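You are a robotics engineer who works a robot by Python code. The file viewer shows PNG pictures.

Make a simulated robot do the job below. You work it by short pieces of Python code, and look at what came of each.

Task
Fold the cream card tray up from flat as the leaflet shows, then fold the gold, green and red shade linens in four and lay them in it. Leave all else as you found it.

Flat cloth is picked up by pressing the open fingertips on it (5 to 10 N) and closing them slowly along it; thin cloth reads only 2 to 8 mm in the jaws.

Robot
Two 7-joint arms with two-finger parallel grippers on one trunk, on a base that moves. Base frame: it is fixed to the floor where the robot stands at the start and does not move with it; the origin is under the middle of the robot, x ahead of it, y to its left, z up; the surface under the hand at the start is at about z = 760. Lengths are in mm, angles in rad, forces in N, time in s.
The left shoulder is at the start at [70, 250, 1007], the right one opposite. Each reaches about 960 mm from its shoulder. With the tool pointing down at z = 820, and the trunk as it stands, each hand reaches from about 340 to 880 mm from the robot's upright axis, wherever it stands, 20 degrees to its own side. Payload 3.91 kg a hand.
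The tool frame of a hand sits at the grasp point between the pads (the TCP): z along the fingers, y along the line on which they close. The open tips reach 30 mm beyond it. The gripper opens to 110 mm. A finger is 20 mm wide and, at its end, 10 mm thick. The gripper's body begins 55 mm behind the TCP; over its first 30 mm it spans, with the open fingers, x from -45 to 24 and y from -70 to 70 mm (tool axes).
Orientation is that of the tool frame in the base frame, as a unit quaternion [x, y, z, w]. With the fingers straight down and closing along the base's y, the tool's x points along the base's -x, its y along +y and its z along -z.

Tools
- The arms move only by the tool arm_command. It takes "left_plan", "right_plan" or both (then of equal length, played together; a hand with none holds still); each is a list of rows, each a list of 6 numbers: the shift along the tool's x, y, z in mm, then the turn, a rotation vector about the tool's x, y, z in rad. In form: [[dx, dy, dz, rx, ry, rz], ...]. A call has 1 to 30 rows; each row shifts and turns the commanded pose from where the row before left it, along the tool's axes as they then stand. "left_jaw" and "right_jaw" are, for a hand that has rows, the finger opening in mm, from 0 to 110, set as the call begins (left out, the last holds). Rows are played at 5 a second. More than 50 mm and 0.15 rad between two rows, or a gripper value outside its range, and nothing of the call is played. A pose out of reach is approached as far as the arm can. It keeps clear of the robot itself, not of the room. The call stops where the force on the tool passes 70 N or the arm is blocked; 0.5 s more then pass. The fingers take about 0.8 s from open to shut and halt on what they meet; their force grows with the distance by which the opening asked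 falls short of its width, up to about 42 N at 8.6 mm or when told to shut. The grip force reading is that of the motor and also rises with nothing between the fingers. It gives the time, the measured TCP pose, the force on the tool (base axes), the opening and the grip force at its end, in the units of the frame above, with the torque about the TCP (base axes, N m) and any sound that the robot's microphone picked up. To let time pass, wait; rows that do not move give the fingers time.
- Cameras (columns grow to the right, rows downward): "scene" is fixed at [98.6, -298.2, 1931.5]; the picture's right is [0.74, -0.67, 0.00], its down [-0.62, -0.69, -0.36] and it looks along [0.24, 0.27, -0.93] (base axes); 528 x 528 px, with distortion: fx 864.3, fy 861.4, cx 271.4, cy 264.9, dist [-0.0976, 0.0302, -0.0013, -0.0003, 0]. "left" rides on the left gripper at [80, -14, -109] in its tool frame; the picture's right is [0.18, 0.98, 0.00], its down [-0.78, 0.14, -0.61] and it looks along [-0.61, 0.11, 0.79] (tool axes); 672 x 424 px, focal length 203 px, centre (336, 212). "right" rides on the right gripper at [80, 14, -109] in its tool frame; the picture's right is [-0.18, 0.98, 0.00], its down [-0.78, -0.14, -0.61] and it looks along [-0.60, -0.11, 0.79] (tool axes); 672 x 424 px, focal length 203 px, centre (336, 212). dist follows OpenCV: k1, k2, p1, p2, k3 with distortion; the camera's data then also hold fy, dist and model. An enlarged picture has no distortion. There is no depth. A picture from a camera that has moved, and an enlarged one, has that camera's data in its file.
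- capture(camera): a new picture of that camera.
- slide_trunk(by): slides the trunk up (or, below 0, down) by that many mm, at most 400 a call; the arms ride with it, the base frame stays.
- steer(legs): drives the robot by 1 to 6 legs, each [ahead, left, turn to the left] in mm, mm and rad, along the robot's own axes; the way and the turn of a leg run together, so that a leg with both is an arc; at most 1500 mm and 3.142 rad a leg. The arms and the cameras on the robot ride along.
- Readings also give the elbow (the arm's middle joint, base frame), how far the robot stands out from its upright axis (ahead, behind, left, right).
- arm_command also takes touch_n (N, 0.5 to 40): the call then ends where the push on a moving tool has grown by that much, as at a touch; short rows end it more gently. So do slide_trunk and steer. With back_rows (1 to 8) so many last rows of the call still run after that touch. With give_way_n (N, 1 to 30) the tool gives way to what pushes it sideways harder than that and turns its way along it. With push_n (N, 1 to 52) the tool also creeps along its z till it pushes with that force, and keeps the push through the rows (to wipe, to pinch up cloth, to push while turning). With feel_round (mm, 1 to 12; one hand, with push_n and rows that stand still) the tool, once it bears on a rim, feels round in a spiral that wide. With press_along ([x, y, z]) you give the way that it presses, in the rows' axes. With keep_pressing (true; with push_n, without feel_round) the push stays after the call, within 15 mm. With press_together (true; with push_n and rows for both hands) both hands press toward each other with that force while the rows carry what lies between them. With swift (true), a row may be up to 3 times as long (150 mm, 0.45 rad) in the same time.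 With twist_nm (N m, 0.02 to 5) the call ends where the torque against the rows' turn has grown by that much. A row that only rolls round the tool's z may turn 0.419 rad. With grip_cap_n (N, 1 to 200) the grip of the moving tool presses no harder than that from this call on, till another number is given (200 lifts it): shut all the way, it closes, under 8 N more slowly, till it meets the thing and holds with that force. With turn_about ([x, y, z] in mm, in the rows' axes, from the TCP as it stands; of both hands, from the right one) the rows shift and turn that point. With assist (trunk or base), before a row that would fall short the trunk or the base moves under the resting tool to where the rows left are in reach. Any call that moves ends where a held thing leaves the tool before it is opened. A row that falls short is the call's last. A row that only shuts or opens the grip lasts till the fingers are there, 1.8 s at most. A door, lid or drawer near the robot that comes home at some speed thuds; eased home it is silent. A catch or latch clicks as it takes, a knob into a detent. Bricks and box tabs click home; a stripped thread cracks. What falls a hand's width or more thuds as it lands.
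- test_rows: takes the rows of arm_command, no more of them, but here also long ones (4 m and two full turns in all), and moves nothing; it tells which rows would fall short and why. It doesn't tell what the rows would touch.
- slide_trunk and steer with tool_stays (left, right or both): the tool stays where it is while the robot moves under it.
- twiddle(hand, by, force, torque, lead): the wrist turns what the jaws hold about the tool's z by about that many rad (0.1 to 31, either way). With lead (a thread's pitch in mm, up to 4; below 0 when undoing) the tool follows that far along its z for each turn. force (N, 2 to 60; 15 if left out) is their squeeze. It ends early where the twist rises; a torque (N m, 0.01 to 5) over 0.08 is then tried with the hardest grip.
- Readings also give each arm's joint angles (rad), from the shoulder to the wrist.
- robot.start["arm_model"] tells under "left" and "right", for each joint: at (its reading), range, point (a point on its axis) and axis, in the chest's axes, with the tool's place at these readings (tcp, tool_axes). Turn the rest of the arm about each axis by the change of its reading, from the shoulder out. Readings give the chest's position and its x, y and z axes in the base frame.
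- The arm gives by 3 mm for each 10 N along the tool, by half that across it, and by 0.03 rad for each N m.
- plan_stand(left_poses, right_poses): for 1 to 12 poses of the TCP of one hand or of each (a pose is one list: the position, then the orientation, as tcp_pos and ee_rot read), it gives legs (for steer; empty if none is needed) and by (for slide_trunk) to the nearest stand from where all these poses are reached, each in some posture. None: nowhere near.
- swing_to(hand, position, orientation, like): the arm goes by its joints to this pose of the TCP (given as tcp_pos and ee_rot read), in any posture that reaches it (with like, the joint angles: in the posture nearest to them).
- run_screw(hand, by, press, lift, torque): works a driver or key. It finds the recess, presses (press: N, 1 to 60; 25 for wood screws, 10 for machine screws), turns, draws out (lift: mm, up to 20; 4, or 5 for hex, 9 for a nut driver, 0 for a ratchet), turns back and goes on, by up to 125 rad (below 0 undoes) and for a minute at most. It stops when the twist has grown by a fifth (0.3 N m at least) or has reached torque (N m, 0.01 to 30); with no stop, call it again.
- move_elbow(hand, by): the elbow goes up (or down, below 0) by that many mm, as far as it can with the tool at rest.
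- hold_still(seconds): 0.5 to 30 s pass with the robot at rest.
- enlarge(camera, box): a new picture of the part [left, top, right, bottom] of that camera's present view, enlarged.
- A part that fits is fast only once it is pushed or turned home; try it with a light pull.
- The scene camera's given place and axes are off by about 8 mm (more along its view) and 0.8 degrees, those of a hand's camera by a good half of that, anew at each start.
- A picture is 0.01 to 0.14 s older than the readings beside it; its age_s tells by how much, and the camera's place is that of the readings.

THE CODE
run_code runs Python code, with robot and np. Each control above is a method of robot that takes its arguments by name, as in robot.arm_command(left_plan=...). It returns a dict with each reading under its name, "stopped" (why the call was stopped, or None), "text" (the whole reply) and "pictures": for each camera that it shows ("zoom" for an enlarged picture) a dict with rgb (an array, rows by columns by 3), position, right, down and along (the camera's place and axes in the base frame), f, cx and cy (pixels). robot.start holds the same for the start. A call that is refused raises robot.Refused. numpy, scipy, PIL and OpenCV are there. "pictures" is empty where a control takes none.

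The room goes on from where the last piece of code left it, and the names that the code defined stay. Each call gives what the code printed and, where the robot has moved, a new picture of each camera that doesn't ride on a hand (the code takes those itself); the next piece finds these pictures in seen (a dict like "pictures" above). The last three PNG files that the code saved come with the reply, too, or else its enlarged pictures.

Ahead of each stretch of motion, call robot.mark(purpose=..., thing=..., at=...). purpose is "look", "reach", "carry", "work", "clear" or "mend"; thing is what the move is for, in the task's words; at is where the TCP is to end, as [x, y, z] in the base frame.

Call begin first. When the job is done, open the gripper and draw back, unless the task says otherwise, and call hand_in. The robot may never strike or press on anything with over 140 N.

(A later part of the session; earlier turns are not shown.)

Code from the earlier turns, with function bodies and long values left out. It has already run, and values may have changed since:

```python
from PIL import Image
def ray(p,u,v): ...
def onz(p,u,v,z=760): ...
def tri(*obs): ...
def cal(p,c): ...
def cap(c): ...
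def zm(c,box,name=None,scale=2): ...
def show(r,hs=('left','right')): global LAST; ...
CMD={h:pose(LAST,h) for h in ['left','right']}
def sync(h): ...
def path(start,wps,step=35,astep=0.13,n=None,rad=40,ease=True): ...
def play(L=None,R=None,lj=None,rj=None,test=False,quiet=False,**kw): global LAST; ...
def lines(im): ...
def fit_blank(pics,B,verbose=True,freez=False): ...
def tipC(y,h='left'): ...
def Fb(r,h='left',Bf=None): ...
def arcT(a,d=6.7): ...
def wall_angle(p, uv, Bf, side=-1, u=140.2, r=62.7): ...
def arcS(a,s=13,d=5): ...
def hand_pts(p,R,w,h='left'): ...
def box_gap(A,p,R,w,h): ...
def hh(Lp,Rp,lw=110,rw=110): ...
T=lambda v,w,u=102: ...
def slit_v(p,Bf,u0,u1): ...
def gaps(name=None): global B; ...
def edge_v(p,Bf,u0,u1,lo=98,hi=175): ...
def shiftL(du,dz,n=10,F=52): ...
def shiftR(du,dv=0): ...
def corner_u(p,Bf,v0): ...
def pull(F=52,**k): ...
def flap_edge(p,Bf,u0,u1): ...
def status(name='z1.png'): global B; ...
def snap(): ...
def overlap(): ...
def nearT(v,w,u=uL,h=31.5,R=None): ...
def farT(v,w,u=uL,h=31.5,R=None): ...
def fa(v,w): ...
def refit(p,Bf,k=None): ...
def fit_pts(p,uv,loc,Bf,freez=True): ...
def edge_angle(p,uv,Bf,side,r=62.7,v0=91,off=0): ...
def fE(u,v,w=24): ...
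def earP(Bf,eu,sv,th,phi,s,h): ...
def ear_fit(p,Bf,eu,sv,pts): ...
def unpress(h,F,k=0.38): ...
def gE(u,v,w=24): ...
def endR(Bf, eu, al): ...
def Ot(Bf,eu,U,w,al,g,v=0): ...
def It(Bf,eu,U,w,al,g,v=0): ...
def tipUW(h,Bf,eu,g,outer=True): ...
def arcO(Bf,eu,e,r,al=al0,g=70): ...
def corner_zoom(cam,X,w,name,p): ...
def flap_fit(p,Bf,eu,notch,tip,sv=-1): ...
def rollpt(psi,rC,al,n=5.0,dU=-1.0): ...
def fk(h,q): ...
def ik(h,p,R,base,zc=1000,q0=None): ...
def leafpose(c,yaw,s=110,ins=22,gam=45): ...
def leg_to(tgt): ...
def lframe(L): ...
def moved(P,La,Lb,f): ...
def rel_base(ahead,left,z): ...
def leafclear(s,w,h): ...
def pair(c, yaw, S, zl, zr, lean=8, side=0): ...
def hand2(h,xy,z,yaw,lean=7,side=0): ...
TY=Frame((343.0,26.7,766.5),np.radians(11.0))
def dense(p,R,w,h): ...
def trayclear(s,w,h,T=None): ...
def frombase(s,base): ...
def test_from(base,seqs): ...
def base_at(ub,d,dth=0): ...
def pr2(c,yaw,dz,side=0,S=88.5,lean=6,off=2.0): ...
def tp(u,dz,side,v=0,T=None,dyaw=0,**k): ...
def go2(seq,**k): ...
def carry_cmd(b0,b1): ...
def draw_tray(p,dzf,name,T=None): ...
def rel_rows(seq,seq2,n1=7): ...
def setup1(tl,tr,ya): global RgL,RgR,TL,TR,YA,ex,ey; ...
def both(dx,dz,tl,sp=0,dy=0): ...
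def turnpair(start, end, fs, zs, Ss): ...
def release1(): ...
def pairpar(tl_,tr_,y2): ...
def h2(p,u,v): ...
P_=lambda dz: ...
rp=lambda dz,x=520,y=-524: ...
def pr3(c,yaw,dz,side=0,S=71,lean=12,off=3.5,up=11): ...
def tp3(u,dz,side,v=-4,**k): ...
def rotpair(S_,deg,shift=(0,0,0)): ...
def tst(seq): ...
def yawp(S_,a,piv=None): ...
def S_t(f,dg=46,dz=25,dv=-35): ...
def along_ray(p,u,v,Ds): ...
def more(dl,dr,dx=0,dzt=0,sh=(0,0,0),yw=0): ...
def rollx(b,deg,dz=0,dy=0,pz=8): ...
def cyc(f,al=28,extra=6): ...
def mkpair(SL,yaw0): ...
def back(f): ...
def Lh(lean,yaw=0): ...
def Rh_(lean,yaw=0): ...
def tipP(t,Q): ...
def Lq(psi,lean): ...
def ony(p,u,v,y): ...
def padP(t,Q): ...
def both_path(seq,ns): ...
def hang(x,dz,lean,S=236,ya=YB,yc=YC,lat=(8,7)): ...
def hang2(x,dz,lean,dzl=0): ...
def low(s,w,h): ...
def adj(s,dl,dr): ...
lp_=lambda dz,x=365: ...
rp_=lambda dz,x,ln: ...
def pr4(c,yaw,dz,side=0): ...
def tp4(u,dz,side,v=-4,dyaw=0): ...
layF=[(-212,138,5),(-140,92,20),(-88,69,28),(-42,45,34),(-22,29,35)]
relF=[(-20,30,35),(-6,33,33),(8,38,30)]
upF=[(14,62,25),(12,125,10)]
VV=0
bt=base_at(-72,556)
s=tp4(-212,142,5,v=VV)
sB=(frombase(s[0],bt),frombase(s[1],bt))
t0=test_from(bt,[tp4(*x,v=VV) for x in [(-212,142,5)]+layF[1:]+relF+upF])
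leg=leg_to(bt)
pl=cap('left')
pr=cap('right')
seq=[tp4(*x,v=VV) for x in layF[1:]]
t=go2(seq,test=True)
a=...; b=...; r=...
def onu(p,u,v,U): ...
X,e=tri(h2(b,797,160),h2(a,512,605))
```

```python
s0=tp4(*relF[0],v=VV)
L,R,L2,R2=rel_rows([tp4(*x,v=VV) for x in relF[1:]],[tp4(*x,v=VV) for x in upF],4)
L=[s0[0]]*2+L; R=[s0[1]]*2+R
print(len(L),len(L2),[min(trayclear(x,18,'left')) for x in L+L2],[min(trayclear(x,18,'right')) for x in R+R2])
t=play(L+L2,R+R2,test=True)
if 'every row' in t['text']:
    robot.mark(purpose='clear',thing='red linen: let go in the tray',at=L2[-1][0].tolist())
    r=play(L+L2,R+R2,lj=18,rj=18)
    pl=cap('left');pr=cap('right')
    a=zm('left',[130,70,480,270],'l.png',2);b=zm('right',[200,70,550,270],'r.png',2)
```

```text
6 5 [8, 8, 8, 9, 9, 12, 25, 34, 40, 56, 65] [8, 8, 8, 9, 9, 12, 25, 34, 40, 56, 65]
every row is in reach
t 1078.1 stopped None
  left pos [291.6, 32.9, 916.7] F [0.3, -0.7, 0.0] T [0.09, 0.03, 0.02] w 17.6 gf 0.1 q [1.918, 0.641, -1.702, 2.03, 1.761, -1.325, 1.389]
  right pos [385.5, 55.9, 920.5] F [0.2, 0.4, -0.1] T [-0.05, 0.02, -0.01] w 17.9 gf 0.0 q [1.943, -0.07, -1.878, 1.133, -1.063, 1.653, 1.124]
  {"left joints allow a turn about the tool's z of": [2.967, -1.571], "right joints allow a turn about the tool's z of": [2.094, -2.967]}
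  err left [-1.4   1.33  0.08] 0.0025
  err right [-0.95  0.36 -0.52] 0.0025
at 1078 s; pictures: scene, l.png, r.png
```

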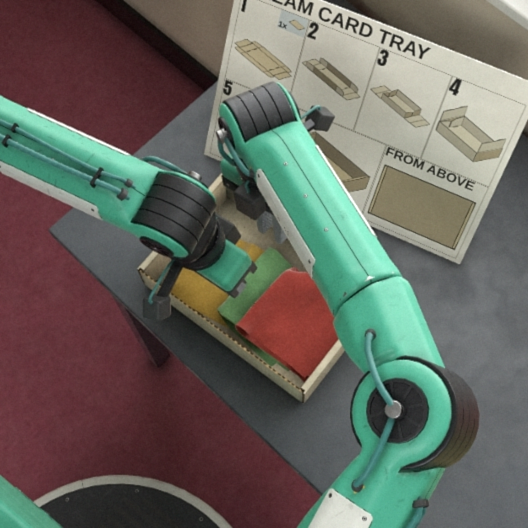

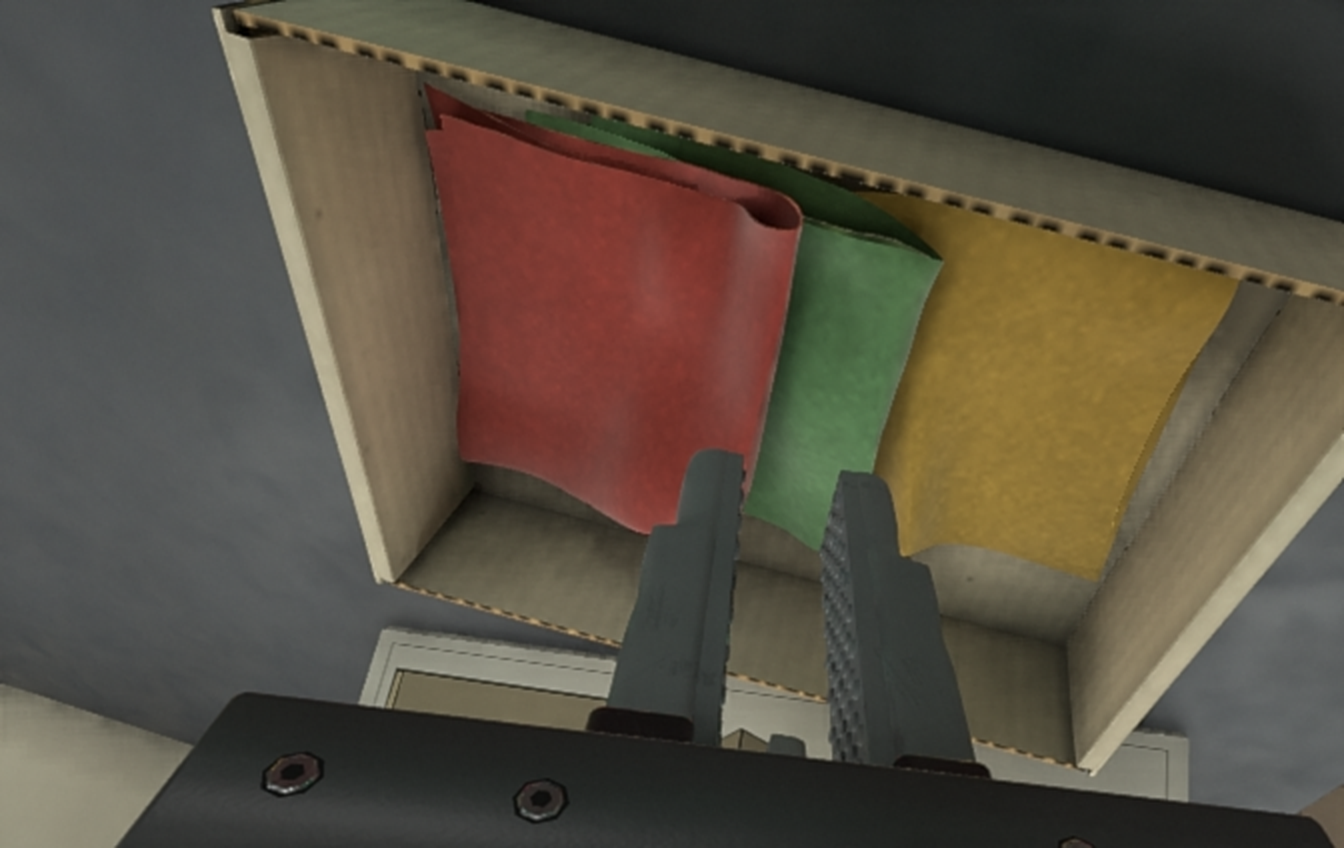

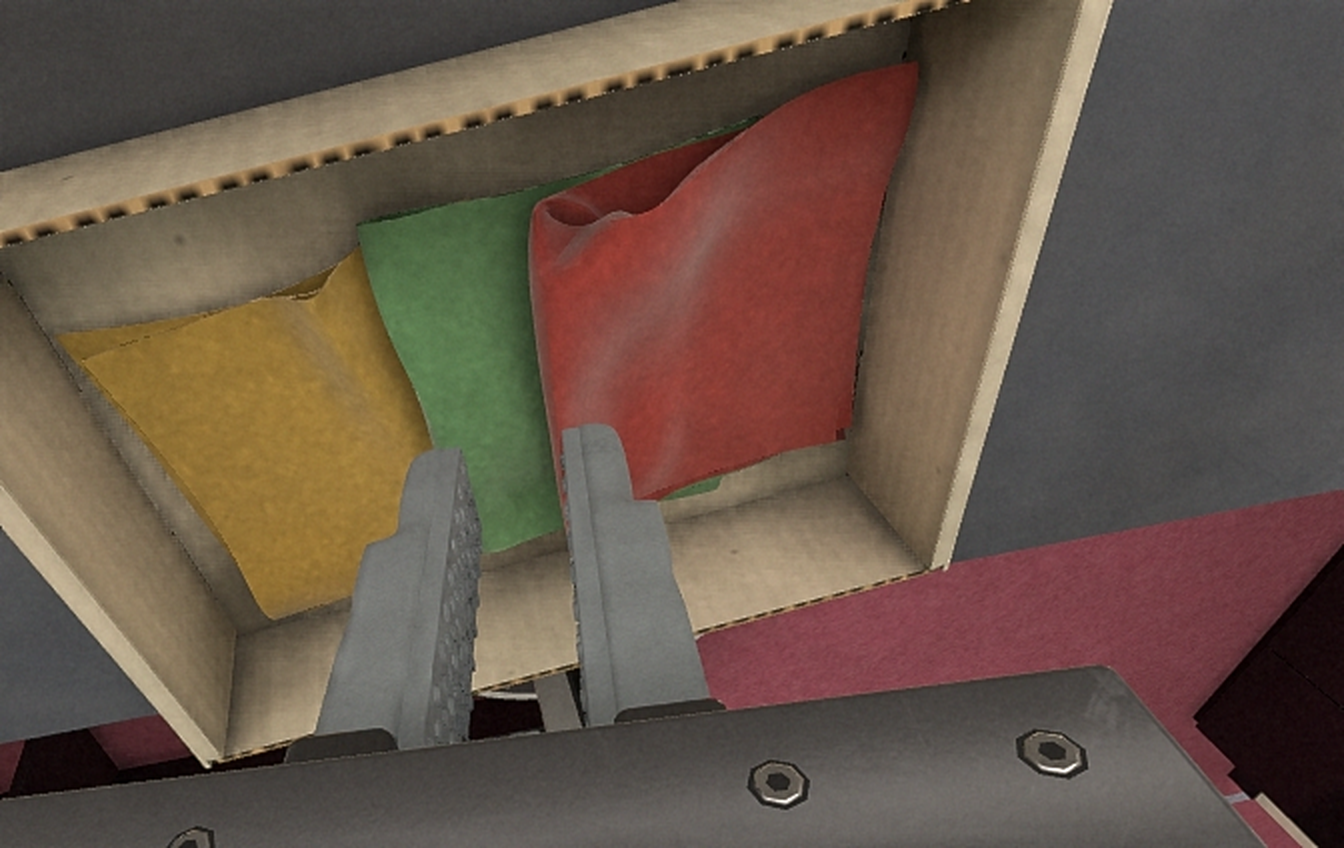

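```python
zc=zm('left',[200,80,290,140],'zl.png',2)
def hp(h,u,v,dz,side=0):
    c=TY.c+u*TY.u+v*TY.v; return hand2(h,c[:2],766.7+dz,TY.a,lean=7,side=side)
Lw=[hp('left',70,-62,175,8),hp('left',235,-100,235,4)]
Rw=[hp('right',-50,40,175,3),hp('right',-270,-10,235,-4)]
N=max(len(path(CMD['left'],Lw)),len(path(CMD['right'],Rw))); L=path(CMD['left'],Lw,n=N); R=path(CMD['right'],Rw,n=N)
print([hh(x,y,100,100) for x,y in zip(L,R)],[leafclear(y,100,'right') for y in R],[min(trayclear(x,100,'left')) for x in L])
t=play(L,R,test=True)
if 'every row' in t['text']:
    robot.mark(purpose='clear',thing='the tray with the three linens',at=L[-1][0].tolist())
    r=play(L,R,lj=100,rj=100)
    robot.hold_still(seconds=1.0)
    s_=zm('scene',[125,160,400,435],'s.png',2)
    ps=cap('scene'); sp=robot.start['pictures']['scene']
    Image.fromarray(np.hstack([sp['rgb'],ps['rgb']])).save('cmp.png')
```

```text
[22, 26, 28, 38, 83, 136, 189, 242, 295, 349, 373] [128, 145, 161, 178, 193, 209, 224, 240, 255, 271, 278] [65, 79, 93, 106, 118, 133, 148, 156, 165, 175, 180]
every row is in reach
t 1080.7 stopped None
  left pos [194.9, 240.6, 1031.3] F [0.3, -0.9, 0.3] T [0.13, 0.04, 0.02] w 100.2 gf 0.2 q [2.152, 1.154, -1.616, 2.098, 1.963, -1.733, 0.993]
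  right pos [388.2, -241.8, 1030.8] F [-0.1, 0.3, -0.7] T [-0.03, 0.0, 0.0] w 99.8 gf 0.0 q [2.133, 0.73, -1.789, 1.684, -1.005, 1.703, 0.946]
  {"left joints allow a turn about the tool's z of": [4.014, -2.094], "right joints allow a turn about the tool's z of": [2.443, -4.014]}
  err left [-1.11  0.96 -0.1 ] 0.0056
  err right [-0.49 -0.21 -0.6 ] 0.003
at 1082 s; pictures: scene, zl.png, s.png, cmp.png
```

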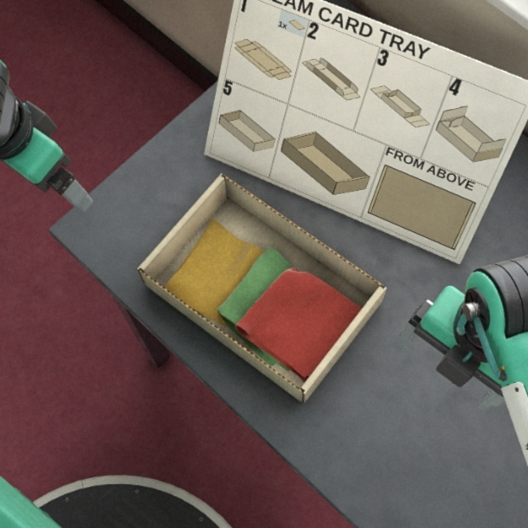

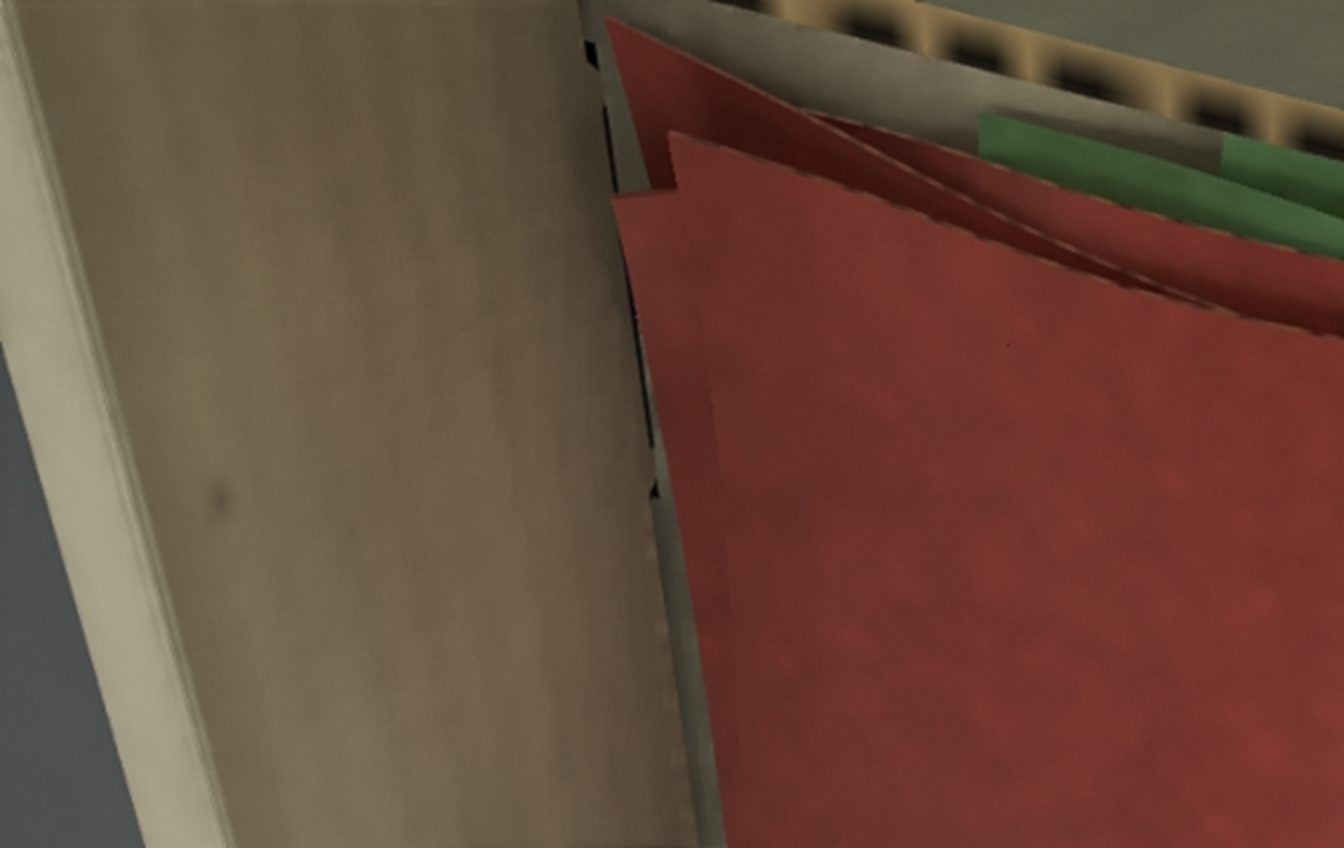

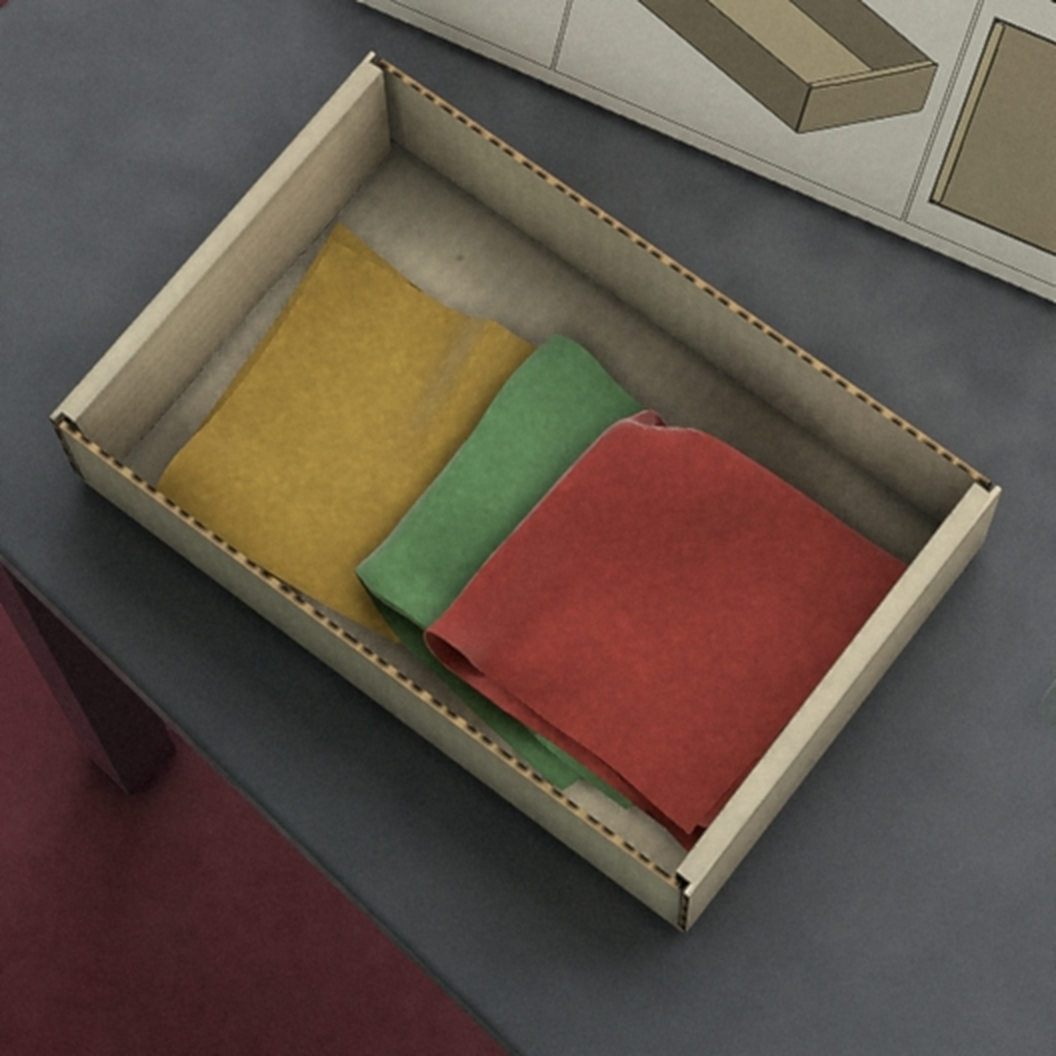

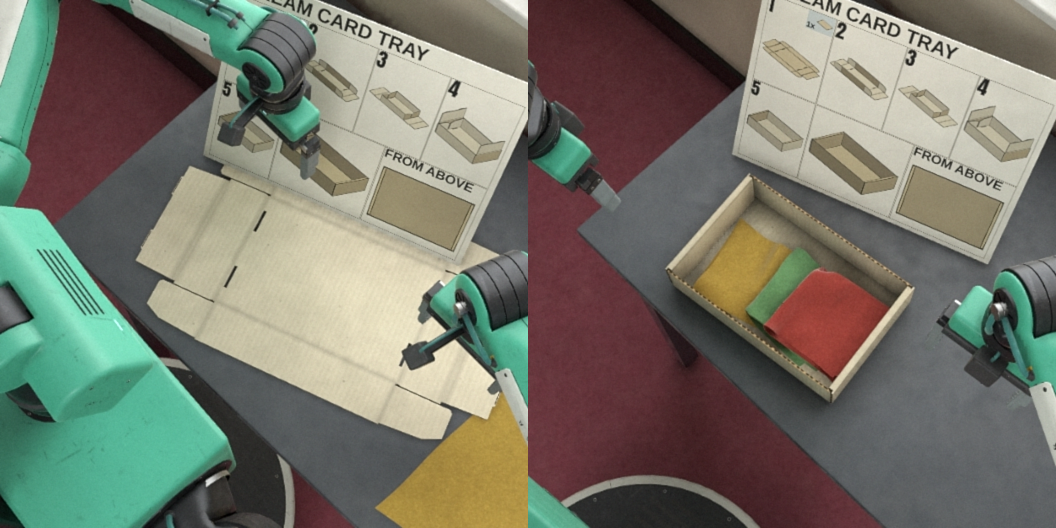

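```python
print('red corners',[TY.inv(onz(*h2(zc,u,v),z)).round().tolist() for u,v,z in [(606,17,768),(669,131,774),(612,197,772)]])
sp_=cal(sp,'scene')
c0=np.mean([onz(*h2(sp_,u,v),766) for u,v in [(543,390),(428,602),(795,770),(893,540)]],0); print('blank centre',c0.round(),'tray now',TY.c,np.linalg.norm((c0-TY.c)[:2]).round())
print('leaflet corners',[(onz(sp_,*a_,762)-onz(ps,*b_,762)).round().tolist() for a_,b_ in [((204,156),(205,155)),((460,262),(461,263))]])
```

```text
red corners [[-131.0, -70.0, 2.0], [-123.0, -64.0, 8.0], [-130.0, -57.0, 6.0]]
blank centre [426. -30. 766.] tray now [343.   26.7 766.5] 101.0
leaflet corners [[-2.0, -0.0, 0.0], [0.0, 2.0, 0.0]]
at 1082 s; pictures: none, as the robot has not moved
```

Request:
hand_in()

```text
Handed in.
```

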